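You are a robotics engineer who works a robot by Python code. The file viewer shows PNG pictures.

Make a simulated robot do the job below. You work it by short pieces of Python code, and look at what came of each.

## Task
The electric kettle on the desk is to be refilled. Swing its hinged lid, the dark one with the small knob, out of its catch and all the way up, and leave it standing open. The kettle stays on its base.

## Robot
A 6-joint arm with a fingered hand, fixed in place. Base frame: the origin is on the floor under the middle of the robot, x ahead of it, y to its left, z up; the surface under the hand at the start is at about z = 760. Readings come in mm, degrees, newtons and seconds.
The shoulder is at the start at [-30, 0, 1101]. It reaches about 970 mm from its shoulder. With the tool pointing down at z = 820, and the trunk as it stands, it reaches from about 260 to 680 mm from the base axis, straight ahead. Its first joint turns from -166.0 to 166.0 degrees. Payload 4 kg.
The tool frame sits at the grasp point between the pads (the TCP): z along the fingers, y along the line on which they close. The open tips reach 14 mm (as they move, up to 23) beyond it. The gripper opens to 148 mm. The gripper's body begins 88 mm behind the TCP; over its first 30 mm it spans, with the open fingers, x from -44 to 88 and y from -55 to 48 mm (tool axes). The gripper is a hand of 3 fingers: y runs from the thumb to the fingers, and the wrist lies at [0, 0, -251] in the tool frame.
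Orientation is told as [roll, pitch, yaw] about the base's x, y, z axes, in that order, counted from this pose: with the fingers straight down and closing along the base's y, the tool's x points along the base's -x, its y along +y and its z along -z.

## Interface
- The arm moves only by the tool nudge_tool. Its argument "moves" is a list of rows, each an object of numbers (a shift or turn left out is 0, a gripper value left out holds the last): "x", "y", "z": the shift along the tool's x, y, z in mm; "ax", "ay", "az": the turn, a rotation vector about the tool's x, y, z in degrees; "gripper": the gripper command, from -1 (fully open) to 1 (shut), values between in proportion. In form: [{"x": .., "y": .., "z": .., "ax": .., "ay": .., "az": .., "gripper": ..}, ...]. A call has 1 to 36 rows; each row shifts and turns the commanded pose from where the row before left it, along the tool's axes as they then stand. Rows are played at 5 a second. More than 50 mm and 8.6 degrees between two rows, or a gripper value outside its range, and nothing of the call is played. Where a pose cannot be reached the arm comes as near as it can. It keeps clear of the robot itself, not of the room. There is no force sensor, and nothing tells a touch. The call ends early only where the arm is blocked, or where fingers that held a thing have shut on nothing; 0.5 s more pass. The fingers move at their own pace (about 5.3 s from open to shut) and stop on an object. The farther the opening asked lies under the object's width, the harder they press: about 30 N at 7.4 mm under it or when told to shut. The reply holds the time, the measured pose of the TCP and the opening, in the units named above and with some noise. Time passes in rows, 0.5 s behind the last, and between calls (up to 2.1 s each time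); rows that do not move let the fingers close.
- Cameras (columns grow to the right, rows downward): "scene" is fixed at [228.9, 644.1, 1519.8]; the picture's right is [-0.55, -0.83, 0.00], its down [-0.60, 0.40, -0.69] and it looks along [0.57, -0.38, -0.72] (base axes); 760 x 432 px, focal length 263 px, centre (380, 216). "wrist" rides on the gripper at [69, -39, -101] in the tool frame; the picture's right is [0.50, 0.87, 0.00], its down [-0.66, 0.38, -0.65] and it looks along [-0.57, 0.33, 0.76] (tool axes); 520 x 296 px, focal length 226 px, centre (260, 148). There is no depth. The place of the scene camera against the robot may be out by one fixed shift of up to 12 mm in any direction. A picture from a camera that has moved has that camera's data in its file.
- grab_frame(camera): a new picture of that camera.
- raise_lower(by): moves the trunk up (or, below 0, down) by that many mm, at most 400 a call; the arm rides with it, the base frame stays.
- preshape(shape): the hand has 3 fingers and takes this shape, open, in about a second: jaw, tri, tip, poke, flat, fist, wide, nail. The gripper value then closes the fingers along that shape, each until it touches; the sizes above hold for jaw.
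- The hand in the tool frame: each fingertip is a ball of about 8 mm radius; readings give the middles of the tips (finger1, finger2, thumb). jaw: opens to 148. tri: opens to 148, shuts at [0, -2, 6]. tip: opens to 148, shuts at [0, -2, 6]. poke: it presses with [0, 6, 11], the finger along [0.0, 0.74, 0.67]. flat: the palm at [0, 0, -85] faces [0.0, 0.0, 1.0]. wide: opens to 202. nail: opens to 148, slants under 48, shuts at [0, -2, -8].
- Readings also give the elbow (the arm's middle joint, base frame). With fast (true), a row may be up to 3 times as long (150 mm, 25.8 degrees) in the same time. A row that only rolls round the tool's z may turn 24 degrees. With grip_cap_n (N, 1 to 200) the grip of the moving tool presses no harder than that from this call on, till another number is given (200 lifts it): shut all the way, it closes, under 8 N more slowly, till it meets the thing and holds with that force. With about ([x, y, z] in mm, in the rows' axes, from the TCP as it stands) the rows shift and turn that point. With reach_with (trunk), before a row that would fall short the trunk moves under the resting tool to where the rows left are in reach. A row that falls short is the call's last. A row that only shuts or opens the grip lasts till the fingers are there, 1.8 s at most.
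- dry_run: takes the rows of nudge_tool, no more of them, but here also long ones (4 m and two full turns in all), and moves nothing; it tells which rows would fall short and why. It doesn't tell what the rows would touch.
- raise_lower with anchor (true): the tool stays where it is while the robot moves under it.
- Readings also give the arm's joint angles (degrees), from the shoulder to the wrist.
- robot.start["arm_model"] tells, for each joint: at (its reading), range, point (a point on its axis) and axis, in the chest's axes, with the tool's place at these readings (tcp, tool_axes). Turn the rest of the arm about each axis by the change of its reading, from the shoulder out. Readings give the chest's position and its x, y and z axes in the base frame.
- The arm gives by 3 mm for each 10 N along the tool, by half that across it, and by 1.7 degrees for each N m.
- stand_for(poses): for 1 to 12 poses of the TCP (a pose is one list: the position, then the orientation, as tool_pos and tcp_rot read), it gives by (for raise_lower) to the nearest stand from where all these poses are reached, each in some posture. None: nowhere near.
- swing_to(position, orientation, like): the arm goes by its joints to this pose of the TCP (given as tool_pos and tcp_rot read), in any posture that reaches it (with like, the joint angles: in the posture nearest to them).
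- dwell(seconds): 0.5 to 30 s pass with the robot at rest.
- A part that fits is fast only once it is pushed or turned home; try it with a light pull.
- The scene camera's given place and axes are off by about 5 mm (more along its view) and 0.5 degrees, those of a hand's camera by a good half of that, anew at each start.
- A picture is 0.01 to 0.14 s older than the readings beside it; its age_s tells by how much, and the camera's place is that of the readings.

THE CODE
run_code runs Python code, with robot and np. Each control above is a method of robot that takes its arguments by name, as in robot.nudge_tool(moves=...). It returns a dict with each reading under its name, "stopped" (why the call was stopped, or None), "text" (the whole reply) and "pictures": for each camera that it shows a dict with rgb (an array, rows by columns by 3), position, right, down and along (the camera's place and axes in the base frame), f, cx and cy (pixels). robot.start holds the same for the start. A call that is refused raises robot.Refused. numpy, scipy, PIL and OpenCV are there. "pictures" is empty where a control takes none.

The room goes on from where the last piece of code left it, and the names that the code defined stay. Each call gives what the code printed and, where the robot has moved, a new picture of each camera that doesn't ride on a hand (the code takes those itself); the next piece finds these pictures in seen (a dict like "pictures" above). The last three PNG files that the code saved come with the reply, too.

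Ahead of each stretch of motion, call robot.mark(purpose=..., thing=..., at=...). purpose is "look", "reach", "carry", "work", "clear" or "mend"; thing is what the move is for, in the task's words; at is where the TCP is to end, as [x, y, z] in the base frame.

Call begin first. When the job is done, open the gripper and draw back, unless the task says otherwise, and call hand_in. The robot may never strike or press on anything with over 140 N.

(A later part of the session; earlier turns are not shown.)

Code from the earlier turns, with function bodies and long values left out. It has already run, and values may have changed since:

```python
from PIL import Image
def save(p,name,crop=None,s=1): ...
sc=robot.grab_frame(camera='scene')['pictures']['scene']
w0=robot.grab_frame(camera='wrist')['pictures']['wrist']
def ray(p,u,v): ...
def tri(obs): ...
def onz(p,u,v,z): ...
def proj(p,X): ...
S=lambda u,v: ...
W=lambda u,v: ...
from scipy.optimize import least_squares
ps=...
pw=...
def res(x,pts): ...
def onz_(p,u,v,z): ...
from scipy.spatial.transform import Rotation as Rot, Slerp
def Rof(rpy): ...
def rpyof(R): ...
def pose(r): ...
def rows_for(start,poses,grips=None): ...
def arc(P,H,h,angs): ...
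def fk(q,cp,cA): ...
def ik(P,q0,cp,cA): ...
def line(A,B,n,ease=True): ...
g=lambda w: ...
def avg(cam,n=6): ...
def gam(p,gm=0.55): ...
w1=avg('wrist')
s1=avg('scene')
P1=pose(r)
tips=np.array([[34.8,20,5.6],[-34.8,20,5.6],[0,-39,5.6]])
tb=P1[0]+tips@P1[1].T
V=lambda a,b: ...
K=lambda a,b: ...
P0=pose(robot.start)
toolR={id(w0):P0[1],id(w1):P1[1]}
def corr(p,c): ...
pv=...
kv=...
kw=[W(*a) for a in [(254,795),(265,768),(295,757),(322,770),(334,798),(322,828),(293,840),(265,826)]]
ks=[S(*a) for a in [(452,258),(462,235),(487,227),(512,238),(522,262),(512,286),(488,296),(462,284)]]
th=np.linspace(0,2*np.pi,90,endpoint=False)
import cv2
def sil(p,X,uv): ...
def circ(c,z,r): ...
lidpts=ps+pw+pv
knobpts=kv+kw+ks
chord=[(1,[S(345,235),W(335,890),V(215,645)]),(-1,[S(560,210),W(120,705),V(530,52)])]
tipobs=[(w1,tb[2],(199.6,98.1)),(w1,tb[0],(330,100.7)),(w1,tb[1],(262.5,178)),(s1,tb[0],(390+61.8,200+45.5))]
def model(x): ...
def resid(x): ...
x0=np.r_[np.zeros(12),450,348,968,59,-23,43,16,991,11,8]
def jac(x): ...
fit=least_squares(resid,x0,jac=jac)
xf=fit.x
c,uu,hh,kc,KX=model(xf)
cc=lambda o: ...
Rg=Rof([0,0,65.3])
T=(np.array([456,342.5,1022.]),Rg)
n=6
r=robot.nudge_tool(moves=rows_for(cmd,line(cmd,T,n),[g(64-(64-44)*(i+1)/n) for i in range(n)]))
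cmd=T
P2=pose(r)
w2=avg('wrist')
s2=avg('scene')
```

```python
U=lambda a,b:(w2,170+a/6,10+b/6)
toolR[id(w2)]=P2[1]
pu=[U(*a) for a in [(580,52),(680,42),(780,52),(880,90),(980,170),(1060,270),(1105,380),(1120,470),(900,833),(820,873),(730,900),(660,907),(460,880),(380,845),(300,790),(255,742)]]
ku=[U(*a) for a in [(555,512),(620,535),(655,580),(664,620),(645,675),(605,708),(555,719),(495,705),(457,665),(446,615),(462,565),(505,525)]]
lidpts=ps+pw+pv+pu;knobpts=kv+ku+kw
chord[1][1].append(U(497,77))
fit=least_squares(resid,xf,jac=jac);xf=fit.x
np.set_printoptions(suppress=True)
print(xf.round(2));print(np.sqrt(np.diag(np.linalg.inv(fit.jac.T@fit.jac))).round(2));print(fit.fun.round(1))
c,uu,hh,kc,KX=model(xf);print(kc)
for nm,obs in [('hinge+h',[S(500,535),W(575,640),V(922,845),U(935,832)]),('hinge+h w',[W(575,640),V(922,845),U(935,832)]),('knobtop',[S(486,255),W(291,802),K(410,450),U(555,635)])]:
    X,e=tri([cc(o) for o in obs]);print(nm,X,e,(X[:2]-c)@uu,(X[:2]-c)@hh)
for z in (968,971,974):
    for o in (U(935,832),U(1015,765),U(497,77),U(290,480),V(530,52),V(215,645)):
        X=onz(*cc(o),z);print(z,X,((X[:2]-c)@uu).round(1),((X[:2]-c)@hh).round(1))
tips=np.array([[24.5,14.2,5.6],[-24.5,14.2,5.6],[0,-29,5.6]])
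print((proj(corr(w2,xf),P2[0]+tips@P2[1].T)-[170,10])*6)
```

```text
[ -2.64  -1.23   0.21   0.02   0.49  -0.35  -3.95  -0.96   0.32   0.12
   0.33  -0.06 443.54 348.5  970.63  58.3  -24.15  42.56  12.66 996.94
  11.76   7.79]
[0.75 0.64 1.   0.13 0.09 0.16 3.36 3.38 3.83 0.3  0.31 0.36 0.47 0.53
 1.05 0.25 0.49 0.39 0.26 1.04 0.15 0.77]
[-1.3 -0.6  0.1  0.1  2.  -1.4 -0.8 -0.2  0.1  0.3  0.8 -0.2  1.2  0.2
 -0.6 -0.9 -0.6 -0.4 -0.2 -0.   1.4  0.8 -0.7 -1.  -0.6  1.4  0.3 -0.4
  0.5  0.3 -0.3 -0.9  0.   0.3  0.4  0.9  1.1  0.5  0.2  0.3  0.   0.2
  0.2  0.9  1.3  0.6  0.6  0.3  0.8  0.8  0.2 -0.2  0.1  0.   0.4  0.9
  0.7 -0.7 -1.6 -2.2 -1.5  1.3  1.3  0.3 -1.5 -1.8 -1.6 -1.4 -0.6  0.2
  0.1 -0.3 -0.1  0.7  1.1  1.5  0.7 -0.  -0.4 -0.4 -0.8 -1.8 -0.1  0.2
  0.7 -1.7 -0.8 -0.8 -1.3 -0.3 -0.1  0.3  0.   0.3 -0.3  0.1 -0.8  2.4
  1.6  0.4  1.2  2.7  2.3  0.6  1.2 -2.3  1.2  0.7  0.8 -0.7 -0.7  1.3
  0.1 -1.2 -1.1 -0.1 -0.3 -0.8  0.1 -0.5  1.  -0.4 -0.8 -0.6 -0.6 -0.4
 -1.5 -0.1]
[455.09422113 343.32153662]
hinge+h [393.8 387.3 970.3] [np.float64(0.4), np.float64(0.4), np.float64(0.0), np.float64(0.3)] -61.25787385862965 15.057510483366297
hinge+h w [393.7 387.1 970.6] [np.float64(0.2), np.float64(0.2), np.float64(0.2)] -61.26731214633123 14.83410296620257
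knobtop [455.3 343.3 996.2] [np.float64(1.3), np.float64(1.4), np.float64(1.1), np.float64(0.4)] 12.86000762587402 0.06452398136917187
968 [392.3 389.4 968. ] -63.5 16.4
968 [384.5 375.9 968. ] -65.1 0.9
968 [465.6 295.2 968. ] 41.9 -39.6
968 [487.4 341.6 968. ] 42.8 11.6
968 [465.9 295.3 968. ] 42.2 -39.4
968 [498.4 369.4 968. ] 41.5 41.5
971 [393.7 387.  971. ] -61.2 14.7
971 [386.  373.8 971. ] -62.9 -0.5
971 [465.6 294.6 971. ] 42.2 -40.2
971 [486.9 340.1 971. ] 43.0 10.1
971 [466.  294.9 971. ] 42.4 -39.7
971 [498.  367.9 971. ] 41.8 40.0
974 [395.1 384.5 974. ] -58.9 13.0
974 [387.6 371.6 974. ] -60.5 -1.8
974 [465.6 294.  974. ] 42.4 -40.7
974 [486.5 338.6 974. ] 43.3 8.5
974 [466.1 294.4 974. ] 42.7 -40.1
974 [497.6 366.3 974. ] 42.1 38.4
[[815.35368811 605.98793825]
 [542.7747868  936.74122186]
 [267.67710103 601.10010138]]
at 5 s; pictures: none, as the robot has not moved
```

```python
vidx={id(w0):0,id(w1):1,id(w2):2}
def corr(p,c):
    q={k:p[k] for k in ('f','cx','cy')}
    if id(p) in toolR:
        R=toolR[id(p)];dp=R@c[0:3];M=Rot.from_rotvec(R@np.radians(c[3:6])).as_matrix()
        if id(p) in vidx and len(c)>22:
            k=22+6*vidx[id(p)];dp=dp+c[k:k+3];M=Rot.from_rotvec(np.radians(c[k+3:k+6])).as_matrix()@M
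    else: dp=c[6:9];M=Rot.from_rotvec(np.radians(c[9:12])).as_matrix()
    q['position']=p['position']+dp
    for k in ('right','down','along'): q[k]=M@p[k]
    return q
w1t=dict(w1);w2t=dict(w2);toolR[id(w1t)]=P1[1];toolR[id(w2t)]=P2[1]
tb2=P2[0]+tips@P2[1].T
tipobs=[(w1t,tb[2],(199.6,98.1)),(w1t,tb[0],(330,100.7)),(w1t,tb[1],(262.5,178)),(s1,tb[0],(390+61.8,200+45.5)),
 (w2t,tb2[0],U(829,600)[1:]),(w2t,tb2[1],U(560,926)[1:]),(w2t,tb2[2],U(287,590)[1:]),(s2,tb2[0],(390+53.5,200+57.3))]
def resid2(x): return np.r_[resid(x),x[22:]/np.tile([.5]*3+[.15]*3,3)]
def jac2(x): return np.array([(resid2(x+e)-resid2(x-e))/.06 for e in np.eye(len(x))*.03]).T
fit=least_squares(resid2,np.r_[xf[:22],np.zeros(18)],jac=jac2);xf=fit.x
print(xf.round(2));print(np.sqrt(np.diag(np.linalg.inv(fit.jac.T@fit.jac))).round(2));print(fit.fun.round(1))
c,uu,hh,kc,KX=model(xf);print(kc)
for nm,obs in [('hinge+h',[S(500,535),W(575,640),V(922,845),U(935,832)]),('hinge-h',[S(600,525),W(497,533)]),('knobtop',[S(486,255),W(291,802),K(410,450),U(555,635)])]:
    X,e=tri([cc(o) for o in obs]);print(nm,X,e,(X[:2]-c)@uu,(X[:2]-c)@hh)
```

```text
[ -2.3   -1.59  -0.47   0.16   0.22  -0.18  -1.77  -3.67  -1.49   0.05
   0.23  -0.09 445.04 347.31 973.54  57.59 -24.51  42.12  12.43 999.54
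  11.62   7.69   0.07   0.15   0.1    0.09  -0.07   0.05  -0.13  -0.54
   0.04  -0.08   0.04  -0.01   0.13   0.4   -0.09  -0.13  -0.05   0.03]
[0.69 0.59 0.94 0.19 0.16 0.2  3.4  3.47 3.89 0.3  0.31 0.36 0.63 0.75
 1.28 0.34 0.53 0.41 0.27 1.22 0.16 0.77 0.49 0.48 0.49 0.13 0.12 0.14
 0.43 0.42 0.43 0.12 0.13 0.14 0.42 0.42 0.43 0.13 0.13 0.14]
[-1.2 -0.8 -0.2  0.6  0.9 -0.7 -0.4 -0.7 -0.3  0.1  0.6 -0.2  1.1  0.1
 -0.7 -1.  -0.8 -0.5 -0.4 -0.3  1.1  0.6 -0.9 -1.2 -0.8  0.9 -0.1 -0.9
  0.1 -0.1 -0.7 -1.3 -0.4 -0.2 -0.1  0.5  0.6 -0.1 -0.3 -0.2 -0.6 -0.5
 -0.4  0.2  0.7  0.1  0.1 -0.1  0.7  0.7  0.2 -0.2  0.1  0.1  0.5  1.
  0.9 -0.1 -0.9 -1.5 -0.7  2.1  2.1  1.2 -0.7 -1.4 -1.3 -1.2 -0.5  0.1
  0.  -0.4 -0.3  0.1  0.3  0.8  0.2 -0.2 -0.2 -0.1 -0.3 -1.3  0.3  0.3
  0.5 -1.4 -0.5 -0.5 -1.  -0.1 -0.1  0.2 -0.1  0.2 -0.3  0.1 -0.6  2.2
  1.7  0.7  1.4  2.7  1.9  0.   0.6 -2.1  1.1  0.6  0.3 -0.8 -1.   1.3
  0.2 -0.8 -1.2 -0.2  0.1 -0.5 -0.5  0.8  0.7  0.4 -1.2  0.3 -1.3 -0.5
 -0.7 -0.7  0.3 -1.   0.6 -0.9  0.8  0.5 -0.2 -0.1  0.1  0.3  0.2  0.6
 -0.5  0.4 -0.3 -1.1  0.1 -0.5  0.3 -0.1  0.3  0.8 -0.2 -0.9 -0.3  0.2]
[456.34748178 342.15327111]
hinge+h [395.7 385.9 972.8] [np.float64(0.2), np.float64(0.1), np.float64(0.2), np.float64(0.1)] -60.90365576501327 14.642912494643172
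hinge-h [383.3 358.  966.6] [np.float64(1.2), np.float64(1.2)] -60.61106571977961 -15.887144679647028
knobtop [456.6 342.1 999.1] [np.float64(1.2), np.float64(1.2), np.float64(0.9), np.float64(0.4)] 12.679498258852089 0.05629383574530105
at 5 s; pictures: none, as the robot has not moved
```

```python
T=(np.array([456.3,342.4,999.3]),Rg)
robot.mark(purpose='reach',thing='knob of the kettle lid',at=[456.3,342.4,999.3])
n=4
rows=rows_for(cmd,line(cmd,T,n),[g(42),g(40),g(37),g(34)])+[{'gripper':1.0}]
r=robot.nudge_tool(moves=rows,grip_cap_n=16)
print(r['text']);cmd=T;P3=pose(r)
w3=avg('wrist',3);s3=avg('scene',3)
save(gam(w3),'a.png',(150,10,400,220),5)
save(gam(s3,0.7),'c.png',(370,225,480,355),8)
```

```text
t: 7.4
tool_pos: [456.4, 342.5, 997.4]
tcp_rot: [0.0, 0.3, 65.5]
grip_width: 19.4
shape: jaw
fingertips: [[12.8, 8.7, 5.3], [-13.0, 7.1, 5.3], [0.6, -14.6, 4.3]]
joint angles: [-36.7, 32.6, 0.0, 76.1, -5.9, 64.7, -116.6]
elbow: [203.1, 141.0, 1365.9]
joints allow a turn about the tool's z of: [290.0, -50.0]
trunk travel left (down, up): [-253.0, 64.0]
chest position: [-59.2, 0.2, 1106.0]
chest axes: [[0.9884, 0.0, -0.1519], [0.0, 1.0, 0.0], [0.1519, 0.0, 0.9884]]
at 7 s; pictures: scene, a.png, c.png
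```

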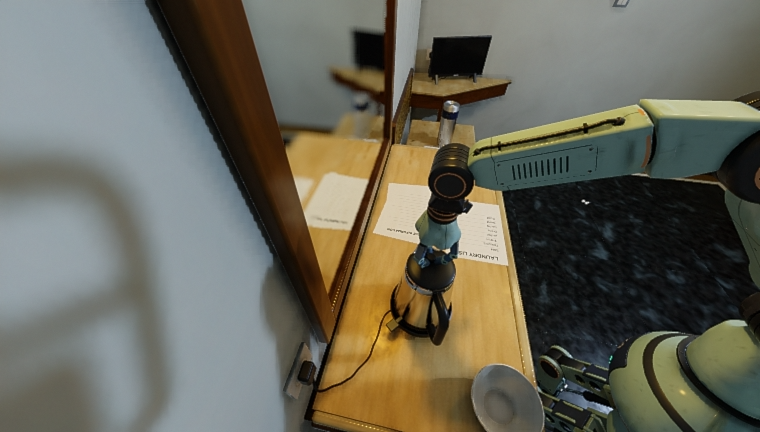

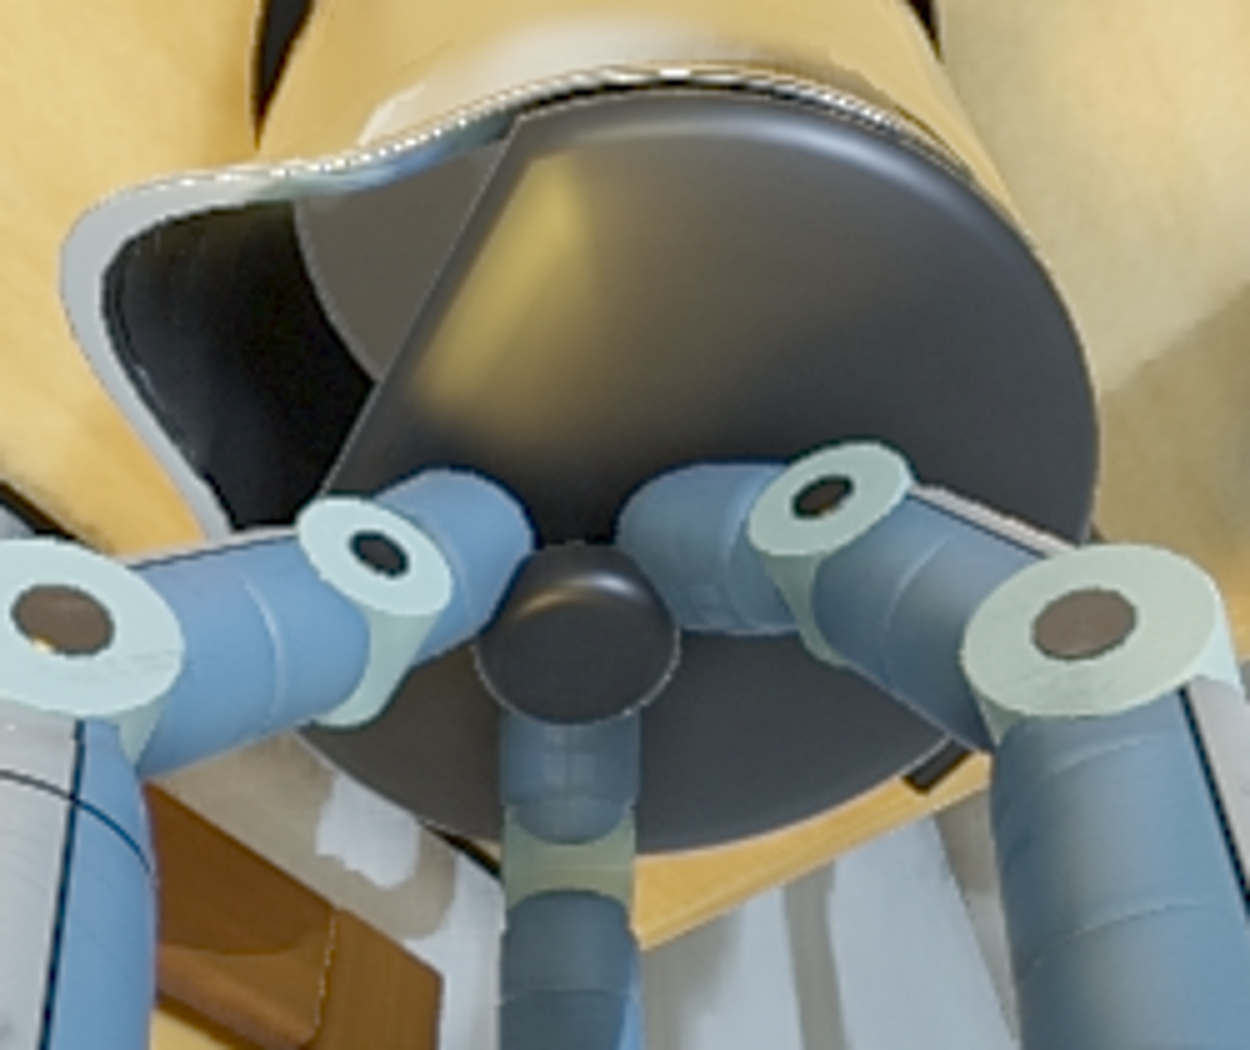

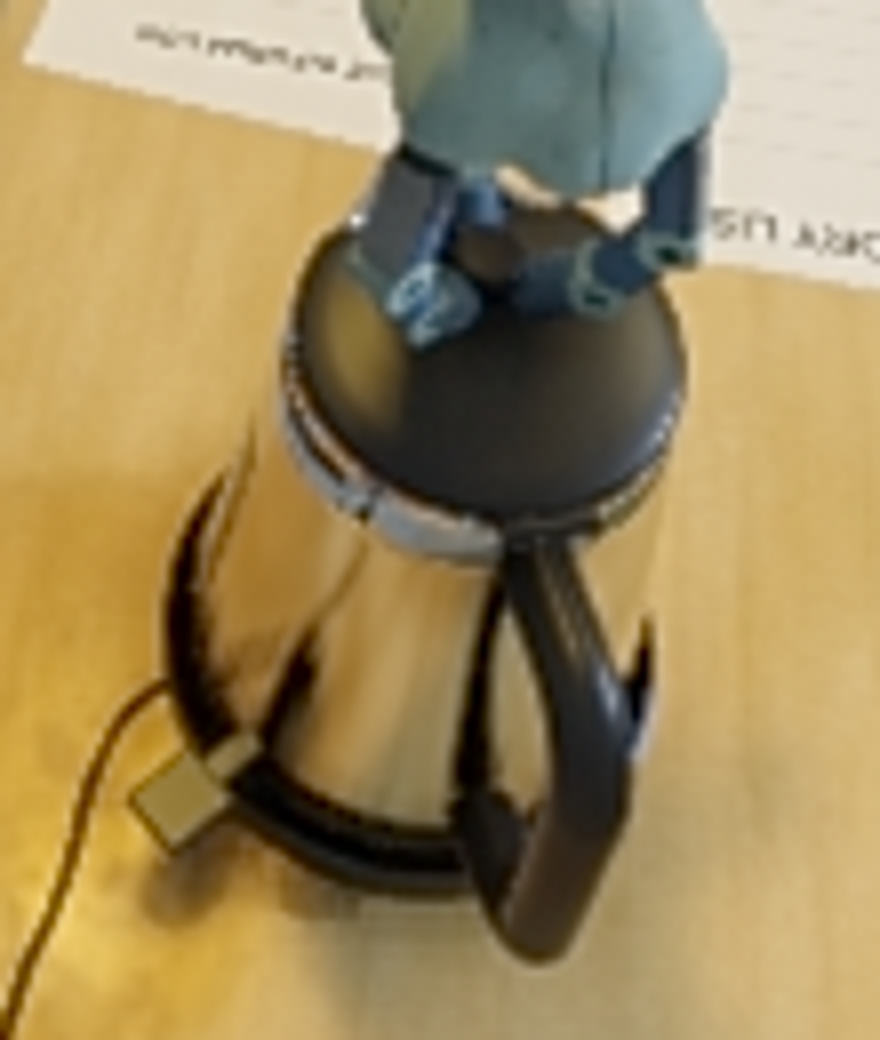

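```python
ang=np.radians(-24.6);u=np.array([np.cos(ang),np.sin(ang),0]);h=np.array([-u[1],u[0],0])
H=np.array([389.4,372.7,973.0]);G=cmd
angs=[1.5,3.5,6,9,13,17,22,27,31,34,35]
pp=arc(G,H,h,angs)
robot.mark(purpose='work',thing='kettle lid',at=[float(v) for v in pp[-1][0].round(1)])
r=robot.nudge_tool(moves=rows_for(cmd,pp));cmd=pp[-1]
print(r['text']);print(cmd[0],rpyof(cmd[1]))
w4=avg('wrist',3);s4=avg('scene',3);P4=pose(r)
save(gam(w4),'a.png',None,2.5)
save(gam(s4,0.7),'c.png',(370,225,480,355),8)
```

```text
t: 9.9
tool_pos: [428.9, 353.5, 1036.3]
tcp_rot: [-34.9, -0.3, 65.5]
grip_width: 18.7
shape: jaw
fingertips: [[12.7, 5.7, 4.4], [-13.7, 6.3, 3.8], [0.2, -15.0, 4.7]]
joint angles: [-53.6, 24.8, 0.0, 94.2, -50.0, 58.5, -74.3]
elbow: [131.1, 153.0, 1403.0]
joints allow a turn about the tool's z of: [240.0, -90.0]
trunk travel left (down, up): [-253.0, 64.0]
chest position: [-59.1, 0.2, 1106.0]
chest axes: [[0.9884, 0.0, -0.152], [0.0, 1.0, 0.0], [0.152, 0.0, 0.9884]]
[ 430.50792494  354.20853393 1036.66784266] [-34.999959    -0.05735762  65.31808477]
at 10 s; pictures: scene, a.png, c.png
```

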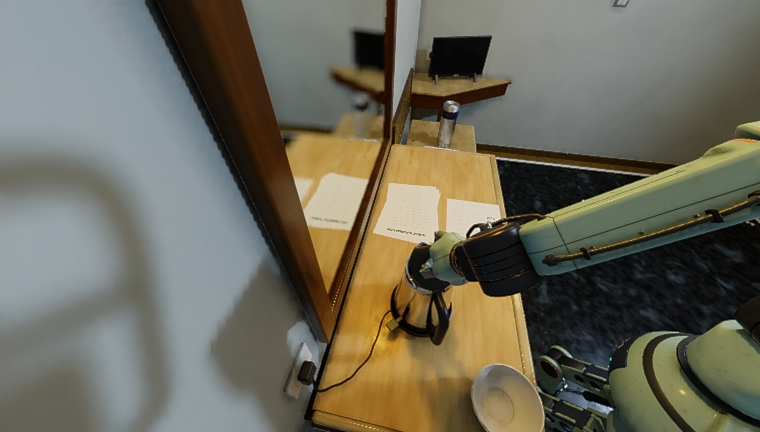

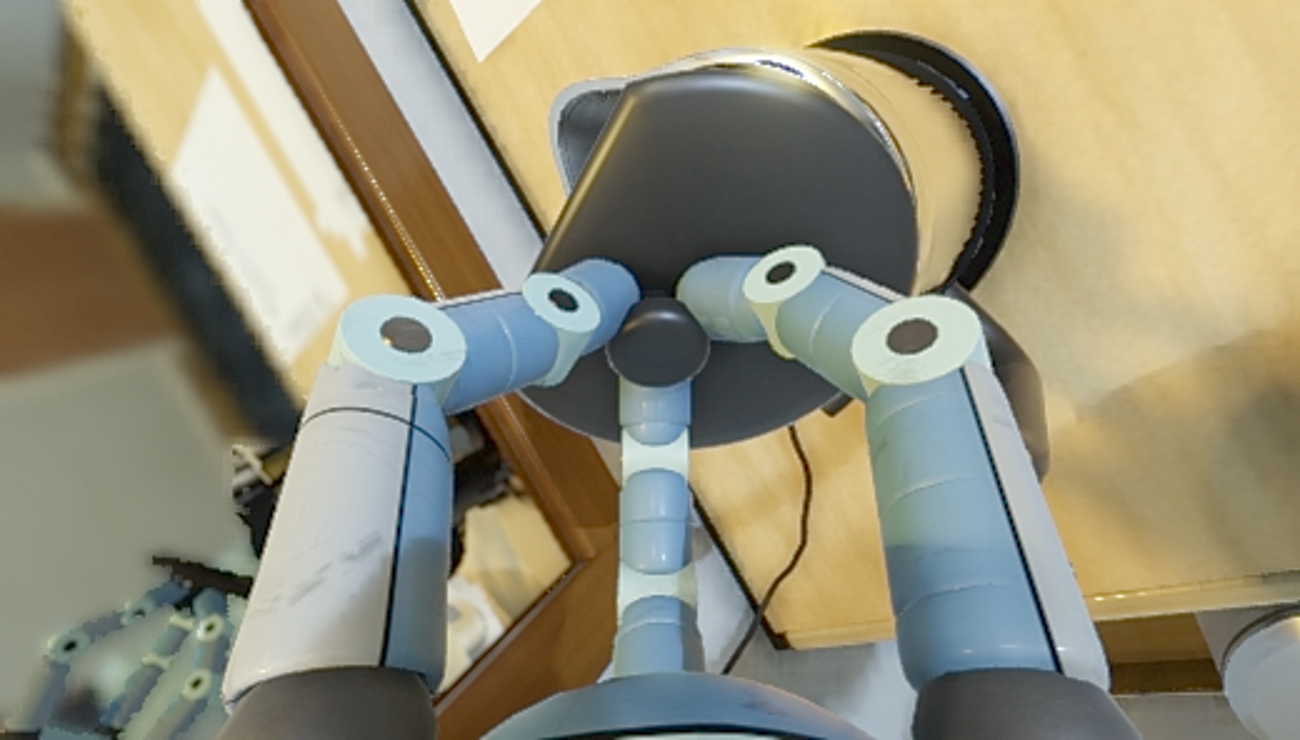

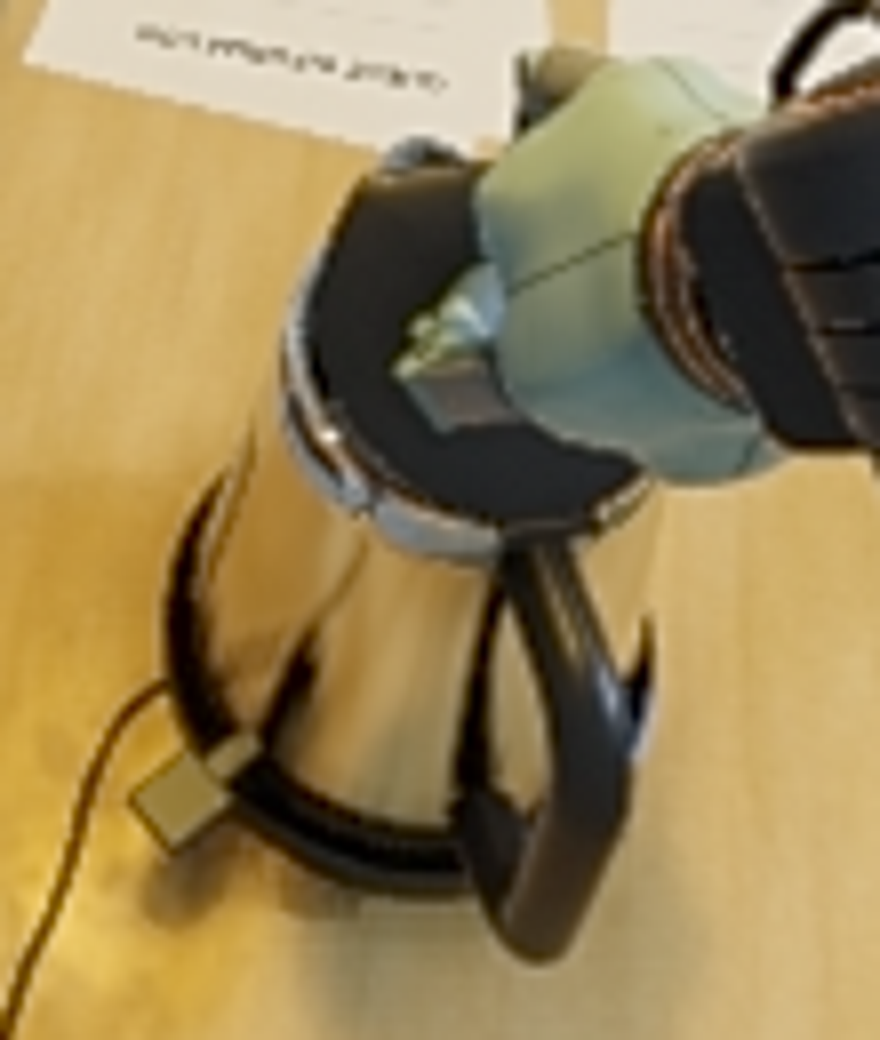

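```python
toolR[id(w3)]=P3[1];toolR[id(w4)]=P4[1]
def shift(a,b,box):
    x0,y0,x1,y1=box
    A=cv2.cvtColor(np.array(a['rgb'],np.float32),cv2.COLOR_RGB2GRAY);B=cv2.cvtColor(np.array(b['rgb'],np.float32),cv2.COLOR_RGB2GRAY)
    M=np.array([[1,0,x0],[0,1,y0]],np.float32)
    try: cc_,M=cv2.findTransformECC(A[y0:y1,x0:x1].copy(),B,M,cv2.MOTION_TRANSLATION,(3,100,1e-6),None,1)
    except Exception as e: return None
    return round(cc_,3),(M[:,2]-[x0,y0]).round(2)
boxes={'handle':(428,298,453,348),'rimL':(402,280,430,300),'switch':(384,312,408,335)}
def kshift(s): print({k:shift(s2,s,b) for k,b in boxes.items()})
kshift(s3);kshift(s4)
def strip(pics,box,s,name,gm=0.55):
    ims=[Image.fromarray(gam(p,gm)['rgb'].astype(np.uint8)).crop(box) for p in pics]
    ims=[i.resize((i.width*s,i.height*s),Image.BICUBIC) for i in ims]
    Image.fromarray(np.hstack([np.array(i) for i in ims])).save(name)
strip([w3,w4],(315,145,355,185),14,'a.png')
strip([w3,w4],(230,10,290,60),10,'b.png')
```

```text
{'handle': (1.0, array([ 0.01, -0.01])), 'rimL': (0.997, array([-0.04,  0.05])), 'switch': (1.0, array([-0.01, -0.01]))}
{'handle': (0.997, array([0.05, 0.  ])), 'rimL': (0.97, array([-0.02,  0.1 ])), 'switch': (1.0, array([-0.,  0.]))}
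at 10 s; pictures: a.png, b.png
```

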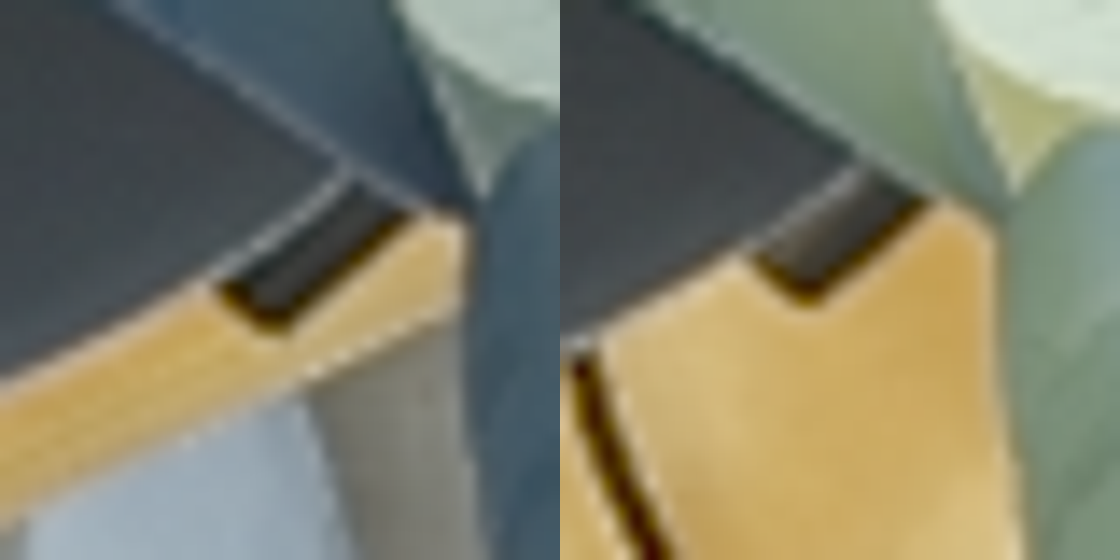

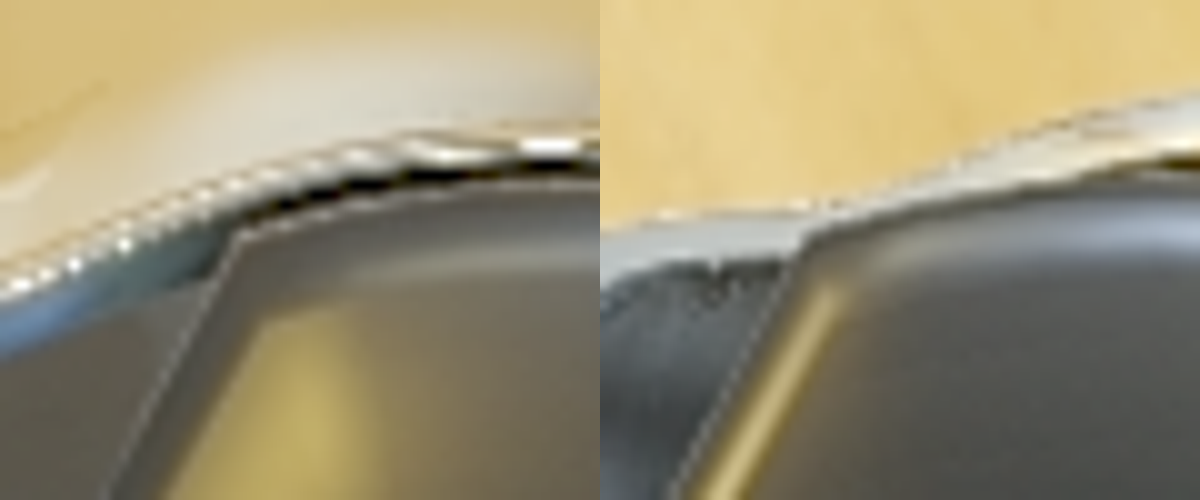

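```python
obs=[W(575,640),V(922,845),U(935,832),(w3,315+250/14,145+313/14),(w4,315+225/14,145+285/14)]
for o_ in (obs,obs[2:]):
    X,e=tri([cc(o) for o in o_]);print(X,e,(X-H)@u,(X-H)@h)
```

```text
[395.9 386.5 972.9] [np.float64(0.6), np.float64(0.7), np.float64(0.4), np.float64(0.7), np.float64(1.1)] 0.16535977561240361 15.253283454542164
[395.8 387.4 972.3] [np.float64(0.8), np.float64(0.2), np.float64(0.6)] -0.30021654832662337 16.029967873458478
at 10 s; pictures: none, as the robot has not moved
```

```python
G=(G[0]+0.8*u,G[1])
angs=[37,41,46,52,58,64,70,75,78.5,80]
pp=arc(G,H,h,angs)
robot.mark(purpose='work',thing='kettle lid',at=[float(v) for v in pp[-1][0].round(1)])
r=robot.nudge_tool(moves=rows_for(cmd,pp));cmd=pp[-1]
print(r['text']);print(cmd[0],rpyof(cmd[1]))
w5=avg('wrist',3);s5=avg('scene',3);P5=pose(r);toolR[id(w5)]=P5[1]
kshift(s5)
save(gam(w5),'a.png',None,2.5)
save(gam(s5,0.7),'c.png',(370,225,500,365),8)
```

```text
t: 12.3
tool_pos: [377.3, 379.3, 1050.9]
tcp_rot: [-79.6, -0.5, 65.0]
grip_width: 18.9
shape: jaw
fingertips: [[12.7, 5.7, 4.4], [-12.8, 6.9, 4.0], [0.2, -15.0, 4.7]]
joint angles: [-69.2, 39.6, 0.0, 100.8, -85.6, 90.5, -35.5]
elbow: [103.5, 253.0, 1346.9]
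joints allow a turn about the tool's z of: [200.0, -130.0]
trunk travel left (down, up): [-253.0, 64.0]
chest position: [-59.2, -0.2, 1106.0]
chest axes: [[0.9884, 0.0001, -0.1519], [0.0, 1.0, 0.0004], [0.1519, -0.0004, 0.9884]]
[ 377.69672215  378.38739035 1050.68026007] [-79.99998508  -0.09848077  65.38263517]
{'handle': (0.567, array([0.1 , 0.21])), 'rimL': (0.734, array([-0.3 ,  0.25])), 'switch': (0.997, array([-0.06,  0.11]))}
at 12 s; pictures: scene, a.png, c.png
```

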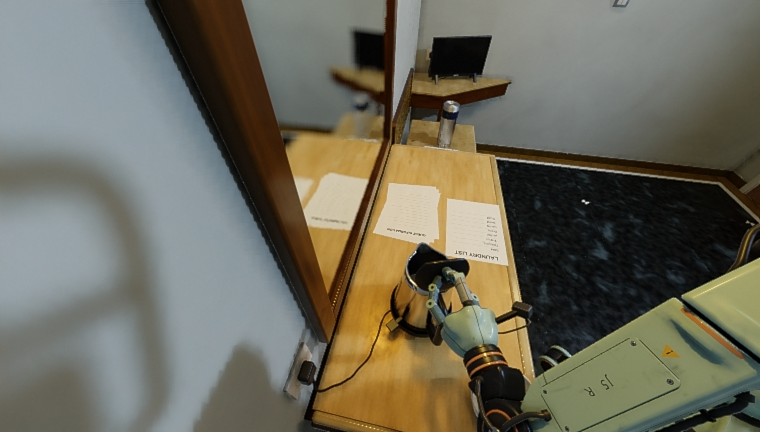

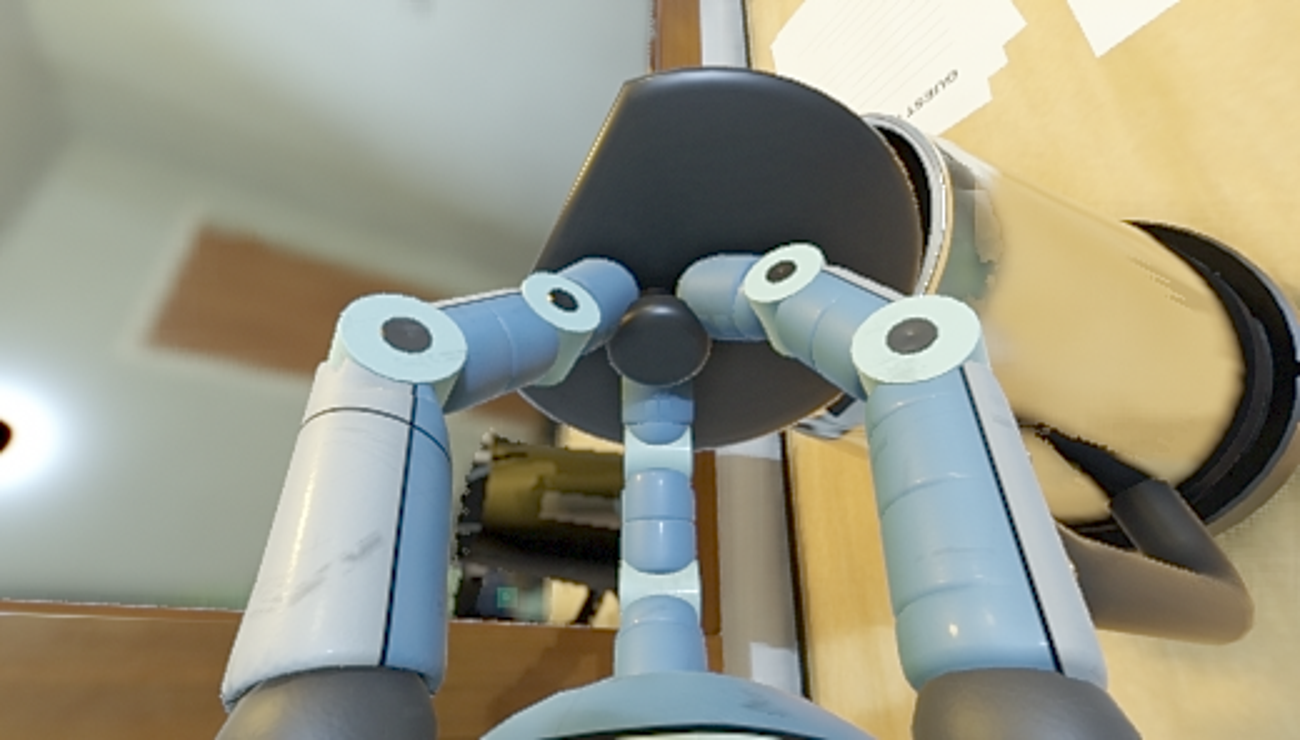

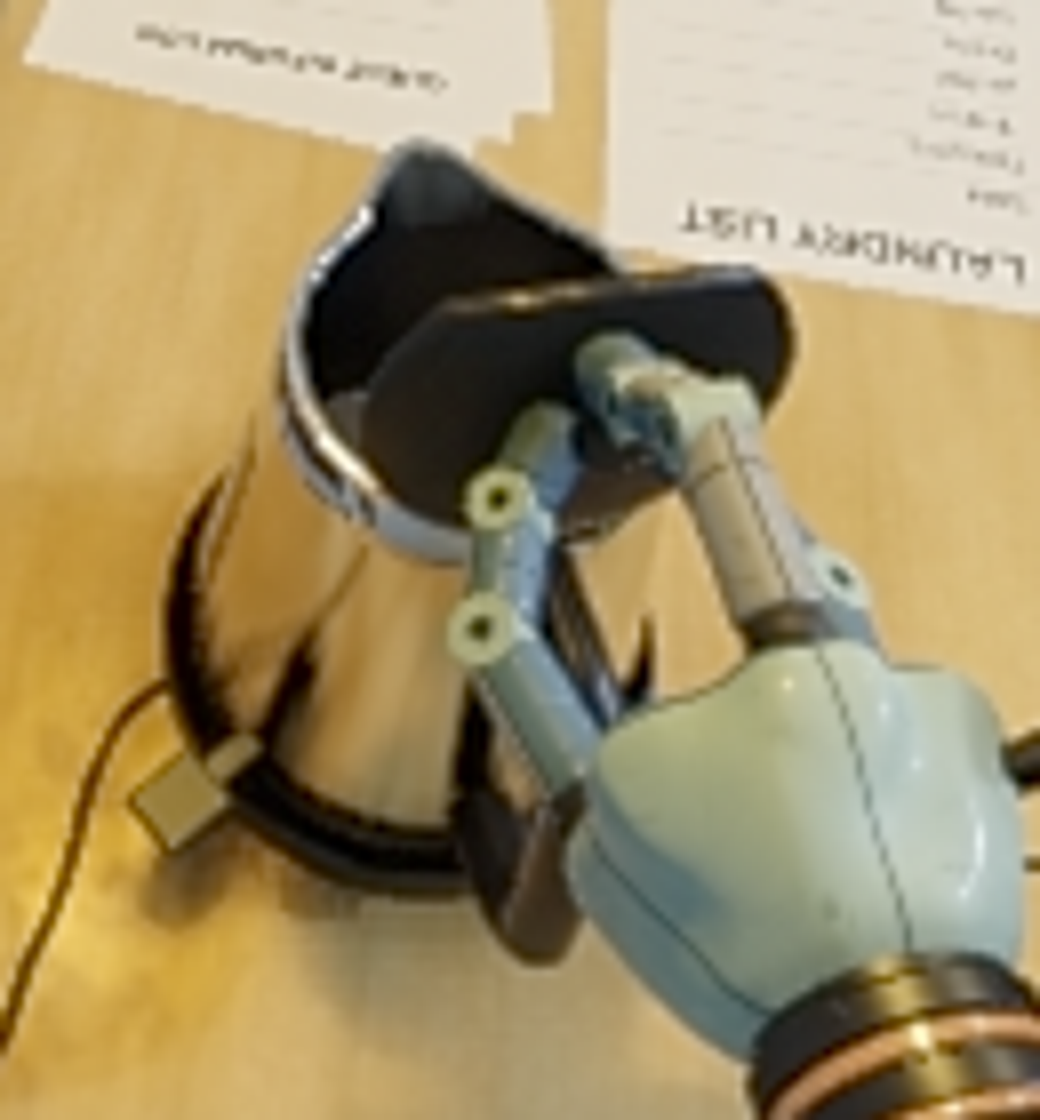

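```python
boxes={'spout':(412,238,440,255),'rimL':(400,258,414,285),'switch':(384,312,408,335),'hbot':(428,334,440,349)}
def kshift(s,ref=None):
    d={k:shift(ref or s5,s,b) for k,b in boxes.items()};print(d);return d
print('spout vs start',shift(sc,s5,(414,238,432,247)))
a_now=80;log=[]
robot.mark(purpose='work',thing='kettle lid',at=[float(v) for v in arc(G,H,h,[100])[0][0].round(1)])
for a in (87,92,96,100):
    pp=arc(G,H,h,[(a+a_now)/2,a])
    r=robot.nudge_tool(moves=rows_for(cmd,pp));cmd=pp[-1];a_now=a
    s=avg('scene',2);w=avg('wrist',1);P=pose(r);toolR[id(w)]=P[1];log.append((a,r,s,w))
    print(a,r['t'],r['stopped'],(cmd[1].T@(P[0]-cmd[0])).round(1),r['tcp_rot'],r['grip_width'],r['joint angles'])
    d=kshift(s)
    if r['stopped'] or d['spout'] is None or np.linalg.norm(d['spout'][1])>0.3 or r['grip_width']>20.5 or r['grip_width']<15: break
save(gam(w),'a.png',None,2.5)
save(gam(s,0.7),'c.png',(370,225,500,365),8)
```

```text
spout vs start (0.994, array([-0.03,  0.26]))
87 13.2 None [-1.1 -0.8 -1.1] [-86.5, -0.3, 65.3] 18.3 [-70.3, 43.2, 0.0, 100.6, -88.6, 96.5, -32.3]
{'spout': (0.986, array([-0.27,  0.97])), 'rimL': (0.956, array([0.08, 1.86])), 'switch': (0.984, array([-0.  ,  0.54])), 'hbot': (0.992, array([0.61, 1.18]))}
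at 13 s; pictures: scene, a.png, c.png
```

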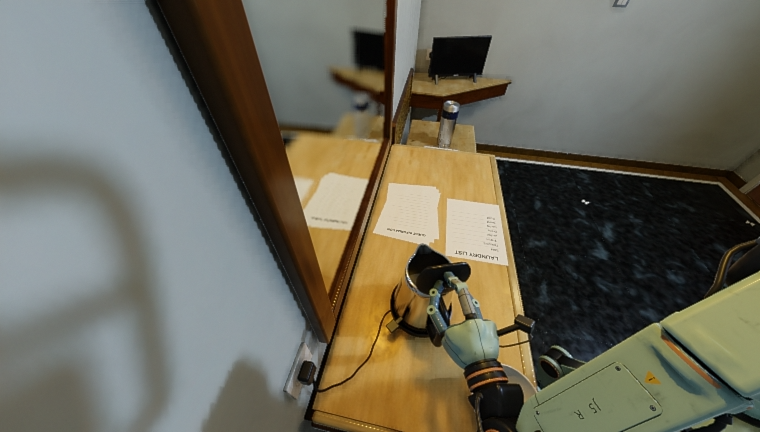

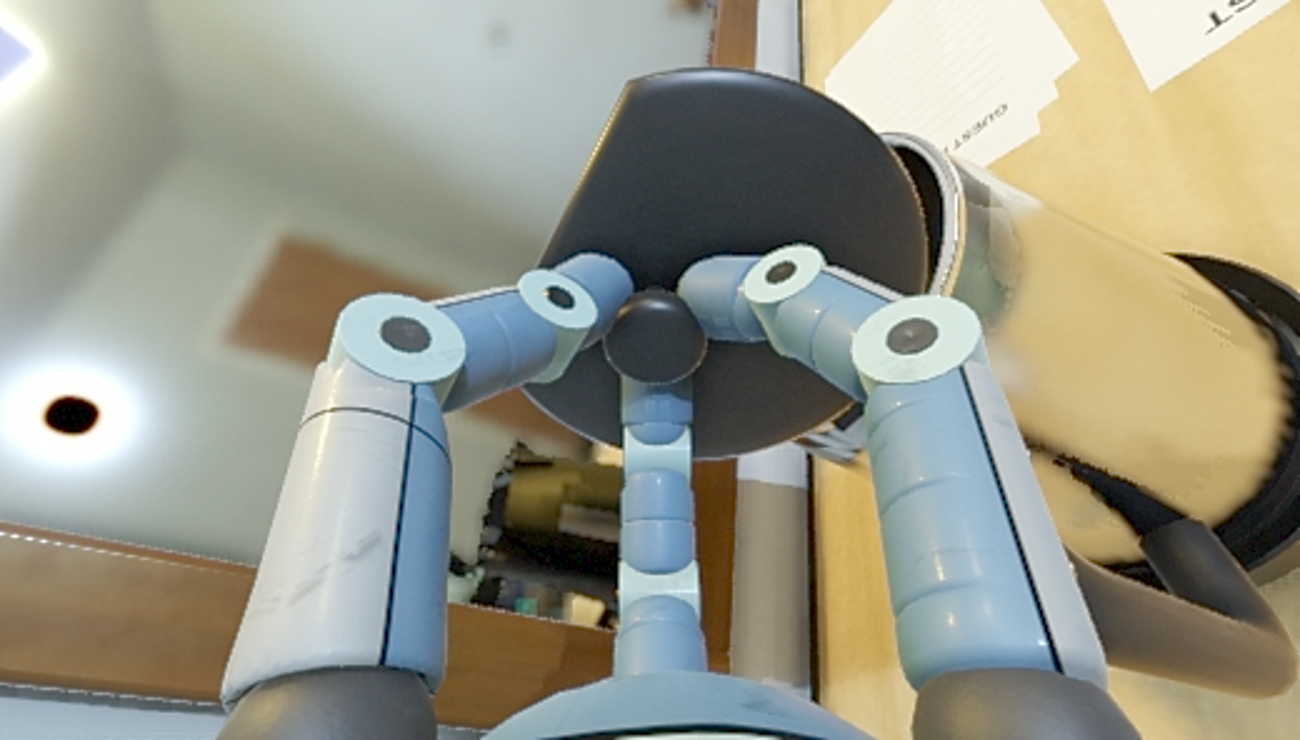

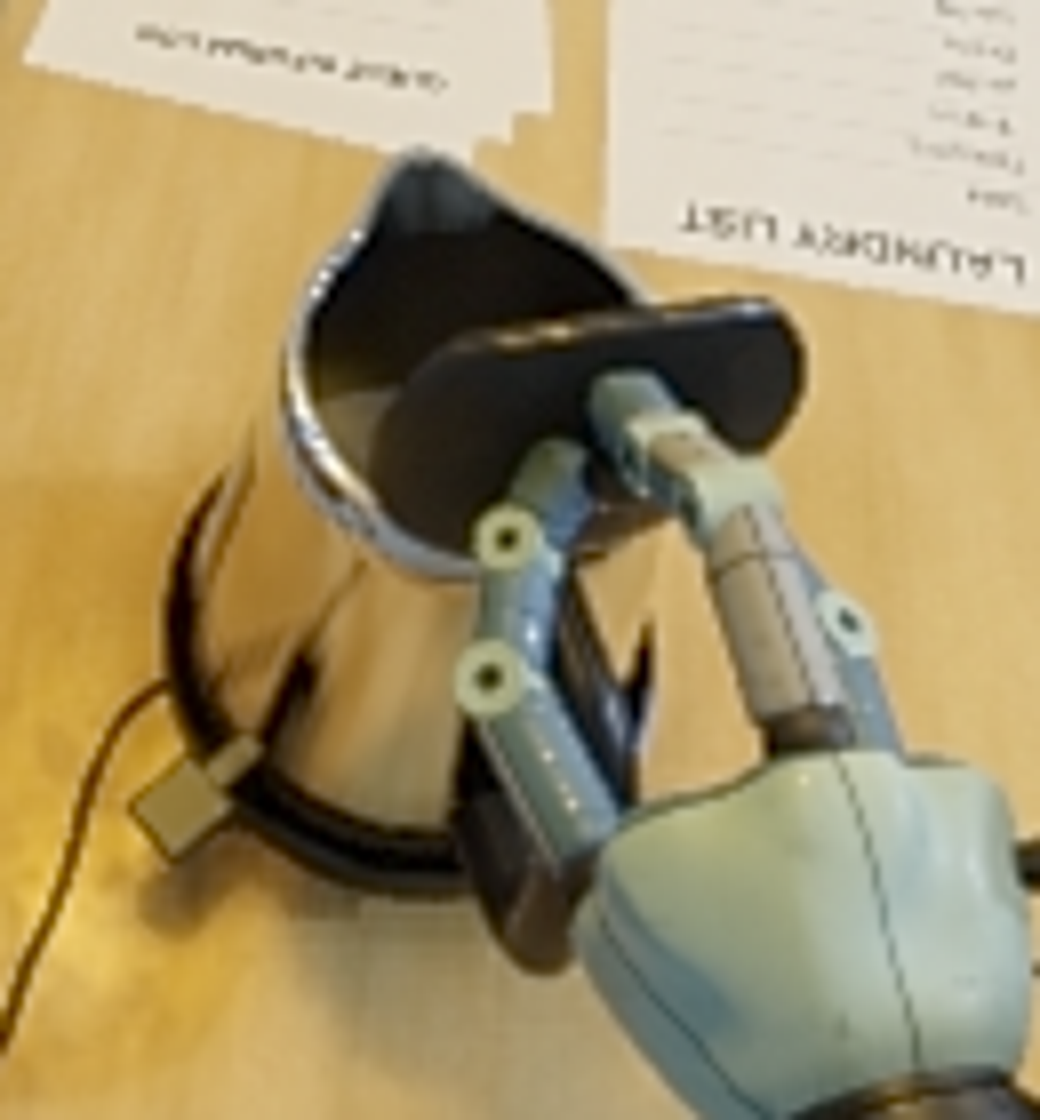

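```python
s6,w6,P6=s,w,P
c3=np.r_[c,xf[14]]
feat={'spout':c3+u*70+[0,0,-3],'rimL':c3+h*60+u*5+[0,0,-4],'hbot':np.r_[(H-u*65)[:2],825],'switch':np.array([440,459,787.])}
piv=np.r_[(c3-u*72)[:2],765]
for t in (1,1.5,2):
    M=Rot.from_rotvec(-h*np.radians(t)).as_matrix();C=corr(s6,xf)
    print(t,{k:(proj(C,piv+M@(X-piv))-proj(C,X)).round(2) for k,X in feat.items()},'knob moves',np.linalg.norm(M@(P5[0]-piv)-(P5[0]-piv)).round(1))
print('hand moved',(P6[0]-P5[0]).round(1),np.linalg.norm(P6[0]-P5[0]))
from PIL import ImageDraw
def overlay(p,a,t,box,sx):
    im=Image.fromarray(gam(p,.6)['rgb'].astype(np.uint8)).crop(box);im=im.resize((im.width*sx,im.height*sx),Image.BICUBIC);d=ImageDraw.Draw(im)
    L=circ(c,xf[14],xf[15]);k=np.maximum((L-c3)@u-xf[17],0);L=L-np.outer(k,u)
    Ma=Rot.from_rotvec(-h*np.radians(a)).as_matrix();Mt=Rot.from_rotvec(-h*np.radians(t)).as_matrix()
    L=H+(np.vstack([L,circ(kc,xf[19]-3.5,xf[20])[::4]])-H)@Ma.T
    for X,col in ((L,'red'),(circ(c,xf[14]-4,60),'lime')):
        for q in (proj(corr(p,xf),piv+(X-piv)@Mt.T)-box[:2])*sx: d.ellipse([q[0]-1.5,q[1]-1.5,q[0]+1.5,q[1]+1.5],fill=col)
    return np.array(im)
Image.fromarray(np.hstack([overlay(w5,80,0.2,(195,15,400,200),4),overlay(w6,80,2,(195,15,400,200),4)])).save('a.png')
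Image.fromarray(np.hstack([overlay(s5,80,0.2,(390,235,480,305),8),overlay(s6,80,2,(390,235,480,305),8)])).save('b.png')
```

```text
1 {'spout': array([0.49, 0.54]), 'rimL': array([0.38, 0.99]), 'hbot': array([0.07, 0.57]), 'switch': array([0.03, 0.09])} knob moves 5.0
1.5 {'spout': array([0.74, 0.82]), 'rimL': array([0.57, 1.5 ]), 'hbot': array([0.1 , 0.85]), 'switch': array([0.05, 0.14])} knob moves 7.5
2 {'spout': array([0.99, 1.11]), 'rimL': array([0.76, 2.02]), 'hbot': array([0.13, 1.13]), 'switch': array([0.06, 0.18])} knob moves 10.0
hand moved [-8.6  4.4 -1.5] 9.775990998359203
at 13 s; pictures: a.png, b.png
```

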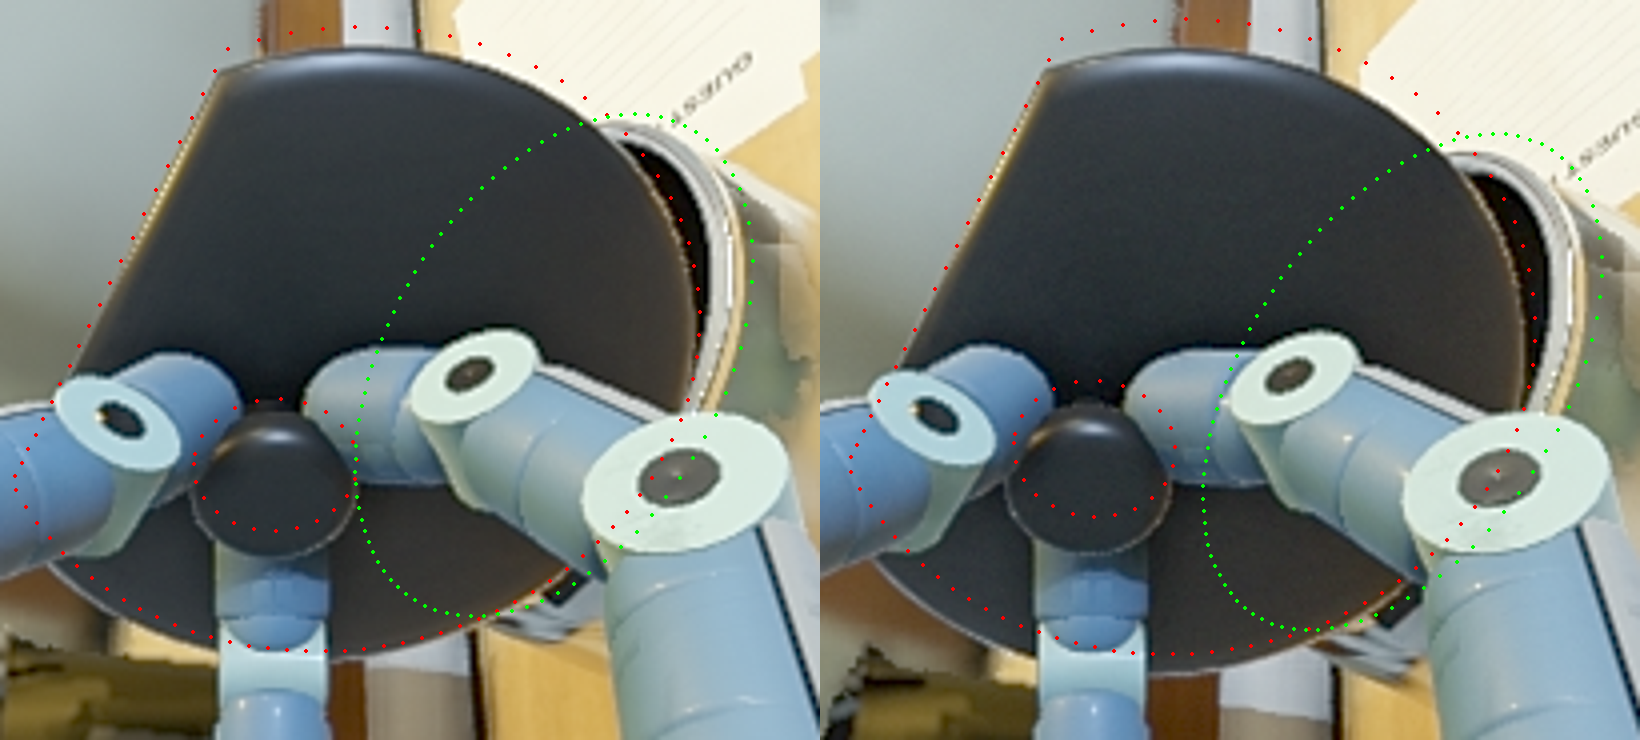

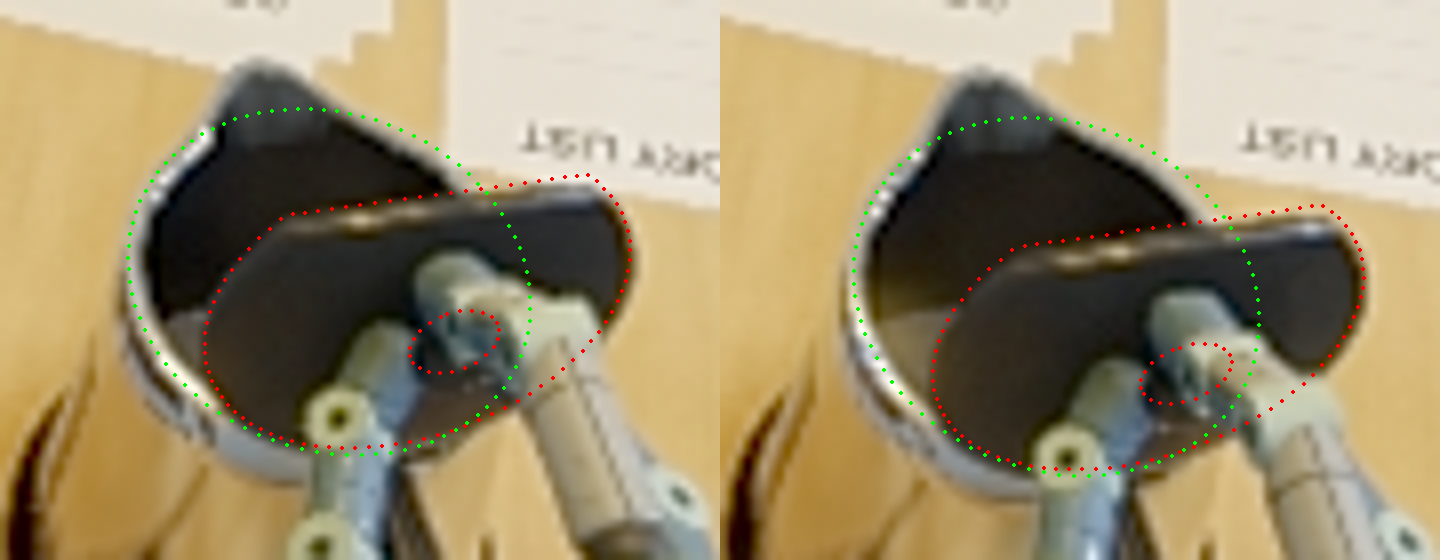

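```python
pp=arc(G,H,h,[85,82.5,80.5,79.7])
robot.mark(purpose='clear',thing='knob of the kettle lid',at=[float(v) for v in pp[-1][0].round(1)])
r=robot.nudge_tool(moves=rows_for(cmd,pp)+[{'gripper':g(46)}]);cmd=pp[-1]
print(r['text'])
s7=avg('scene',3);w7=avg('wrist',3);P7=pose(r);toolR[id(w7)]=P7[1]
kshift(s7);print('vs start',shift(sc,s7,(414,238,432,247)),shift(sc,s7,boxes['switch']),shift(sc,s7,boxes['hbot']))
save(gam(w7),'a.png',None,2.5)
save(gam(s7,0.7),'c.png',(370,225,500,365),8)
Image.fromarray(np.hstack([overlay(s5,82,0.3,(390,235,480,305),8),overlay(s7,82,0,(390,235,480,305),8)])).save('b.png')
```

```text
t: 15.2
tool_pos: [378.2, 379.7, 1051.5]
tcp_rot: [-79.7, -0.3, 65.6]
grip_width: 46.1
shape: jaw
fingertips: [[26.3, 15.7, 6.2], [-27.2, 15.0, 6.0], [0.5, -31.1, 5.9]]
joint angles: [-69.2, 39.2, 0.0, 101.6, -86.1, 90.2, -35.1]
elbow: [104.5, 251.0, 1349.6]
joints allow a turn about the tool's z of: [200.0, -130.0]
trunk travel left (down, up): [-253.0, 64.0]
chest position: [-59.1, 0.2, 1106.0]
chest axes: [[0.9884, 0.0, -0.152], [0.0, 1.0, 0.0], [0.152, 0.0, 0.9884]]
{'spout': (0.99, array([-1.07, -0.27])), 'rimL': (0.973, array([-0.41, -0.33])), 'switch': (0.988, array([-0.09,  0.47])), 'hbot': (0.995, array([ 0.48, -0.34]))}
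vs start (0.99, array([-1.11,  0.12])) (0.985, array([-0.12,  0.58])) (0.996, array([ 0.46, -0.02]))
at 15 s; pictures: scene, a.png, c.png, b.png
```

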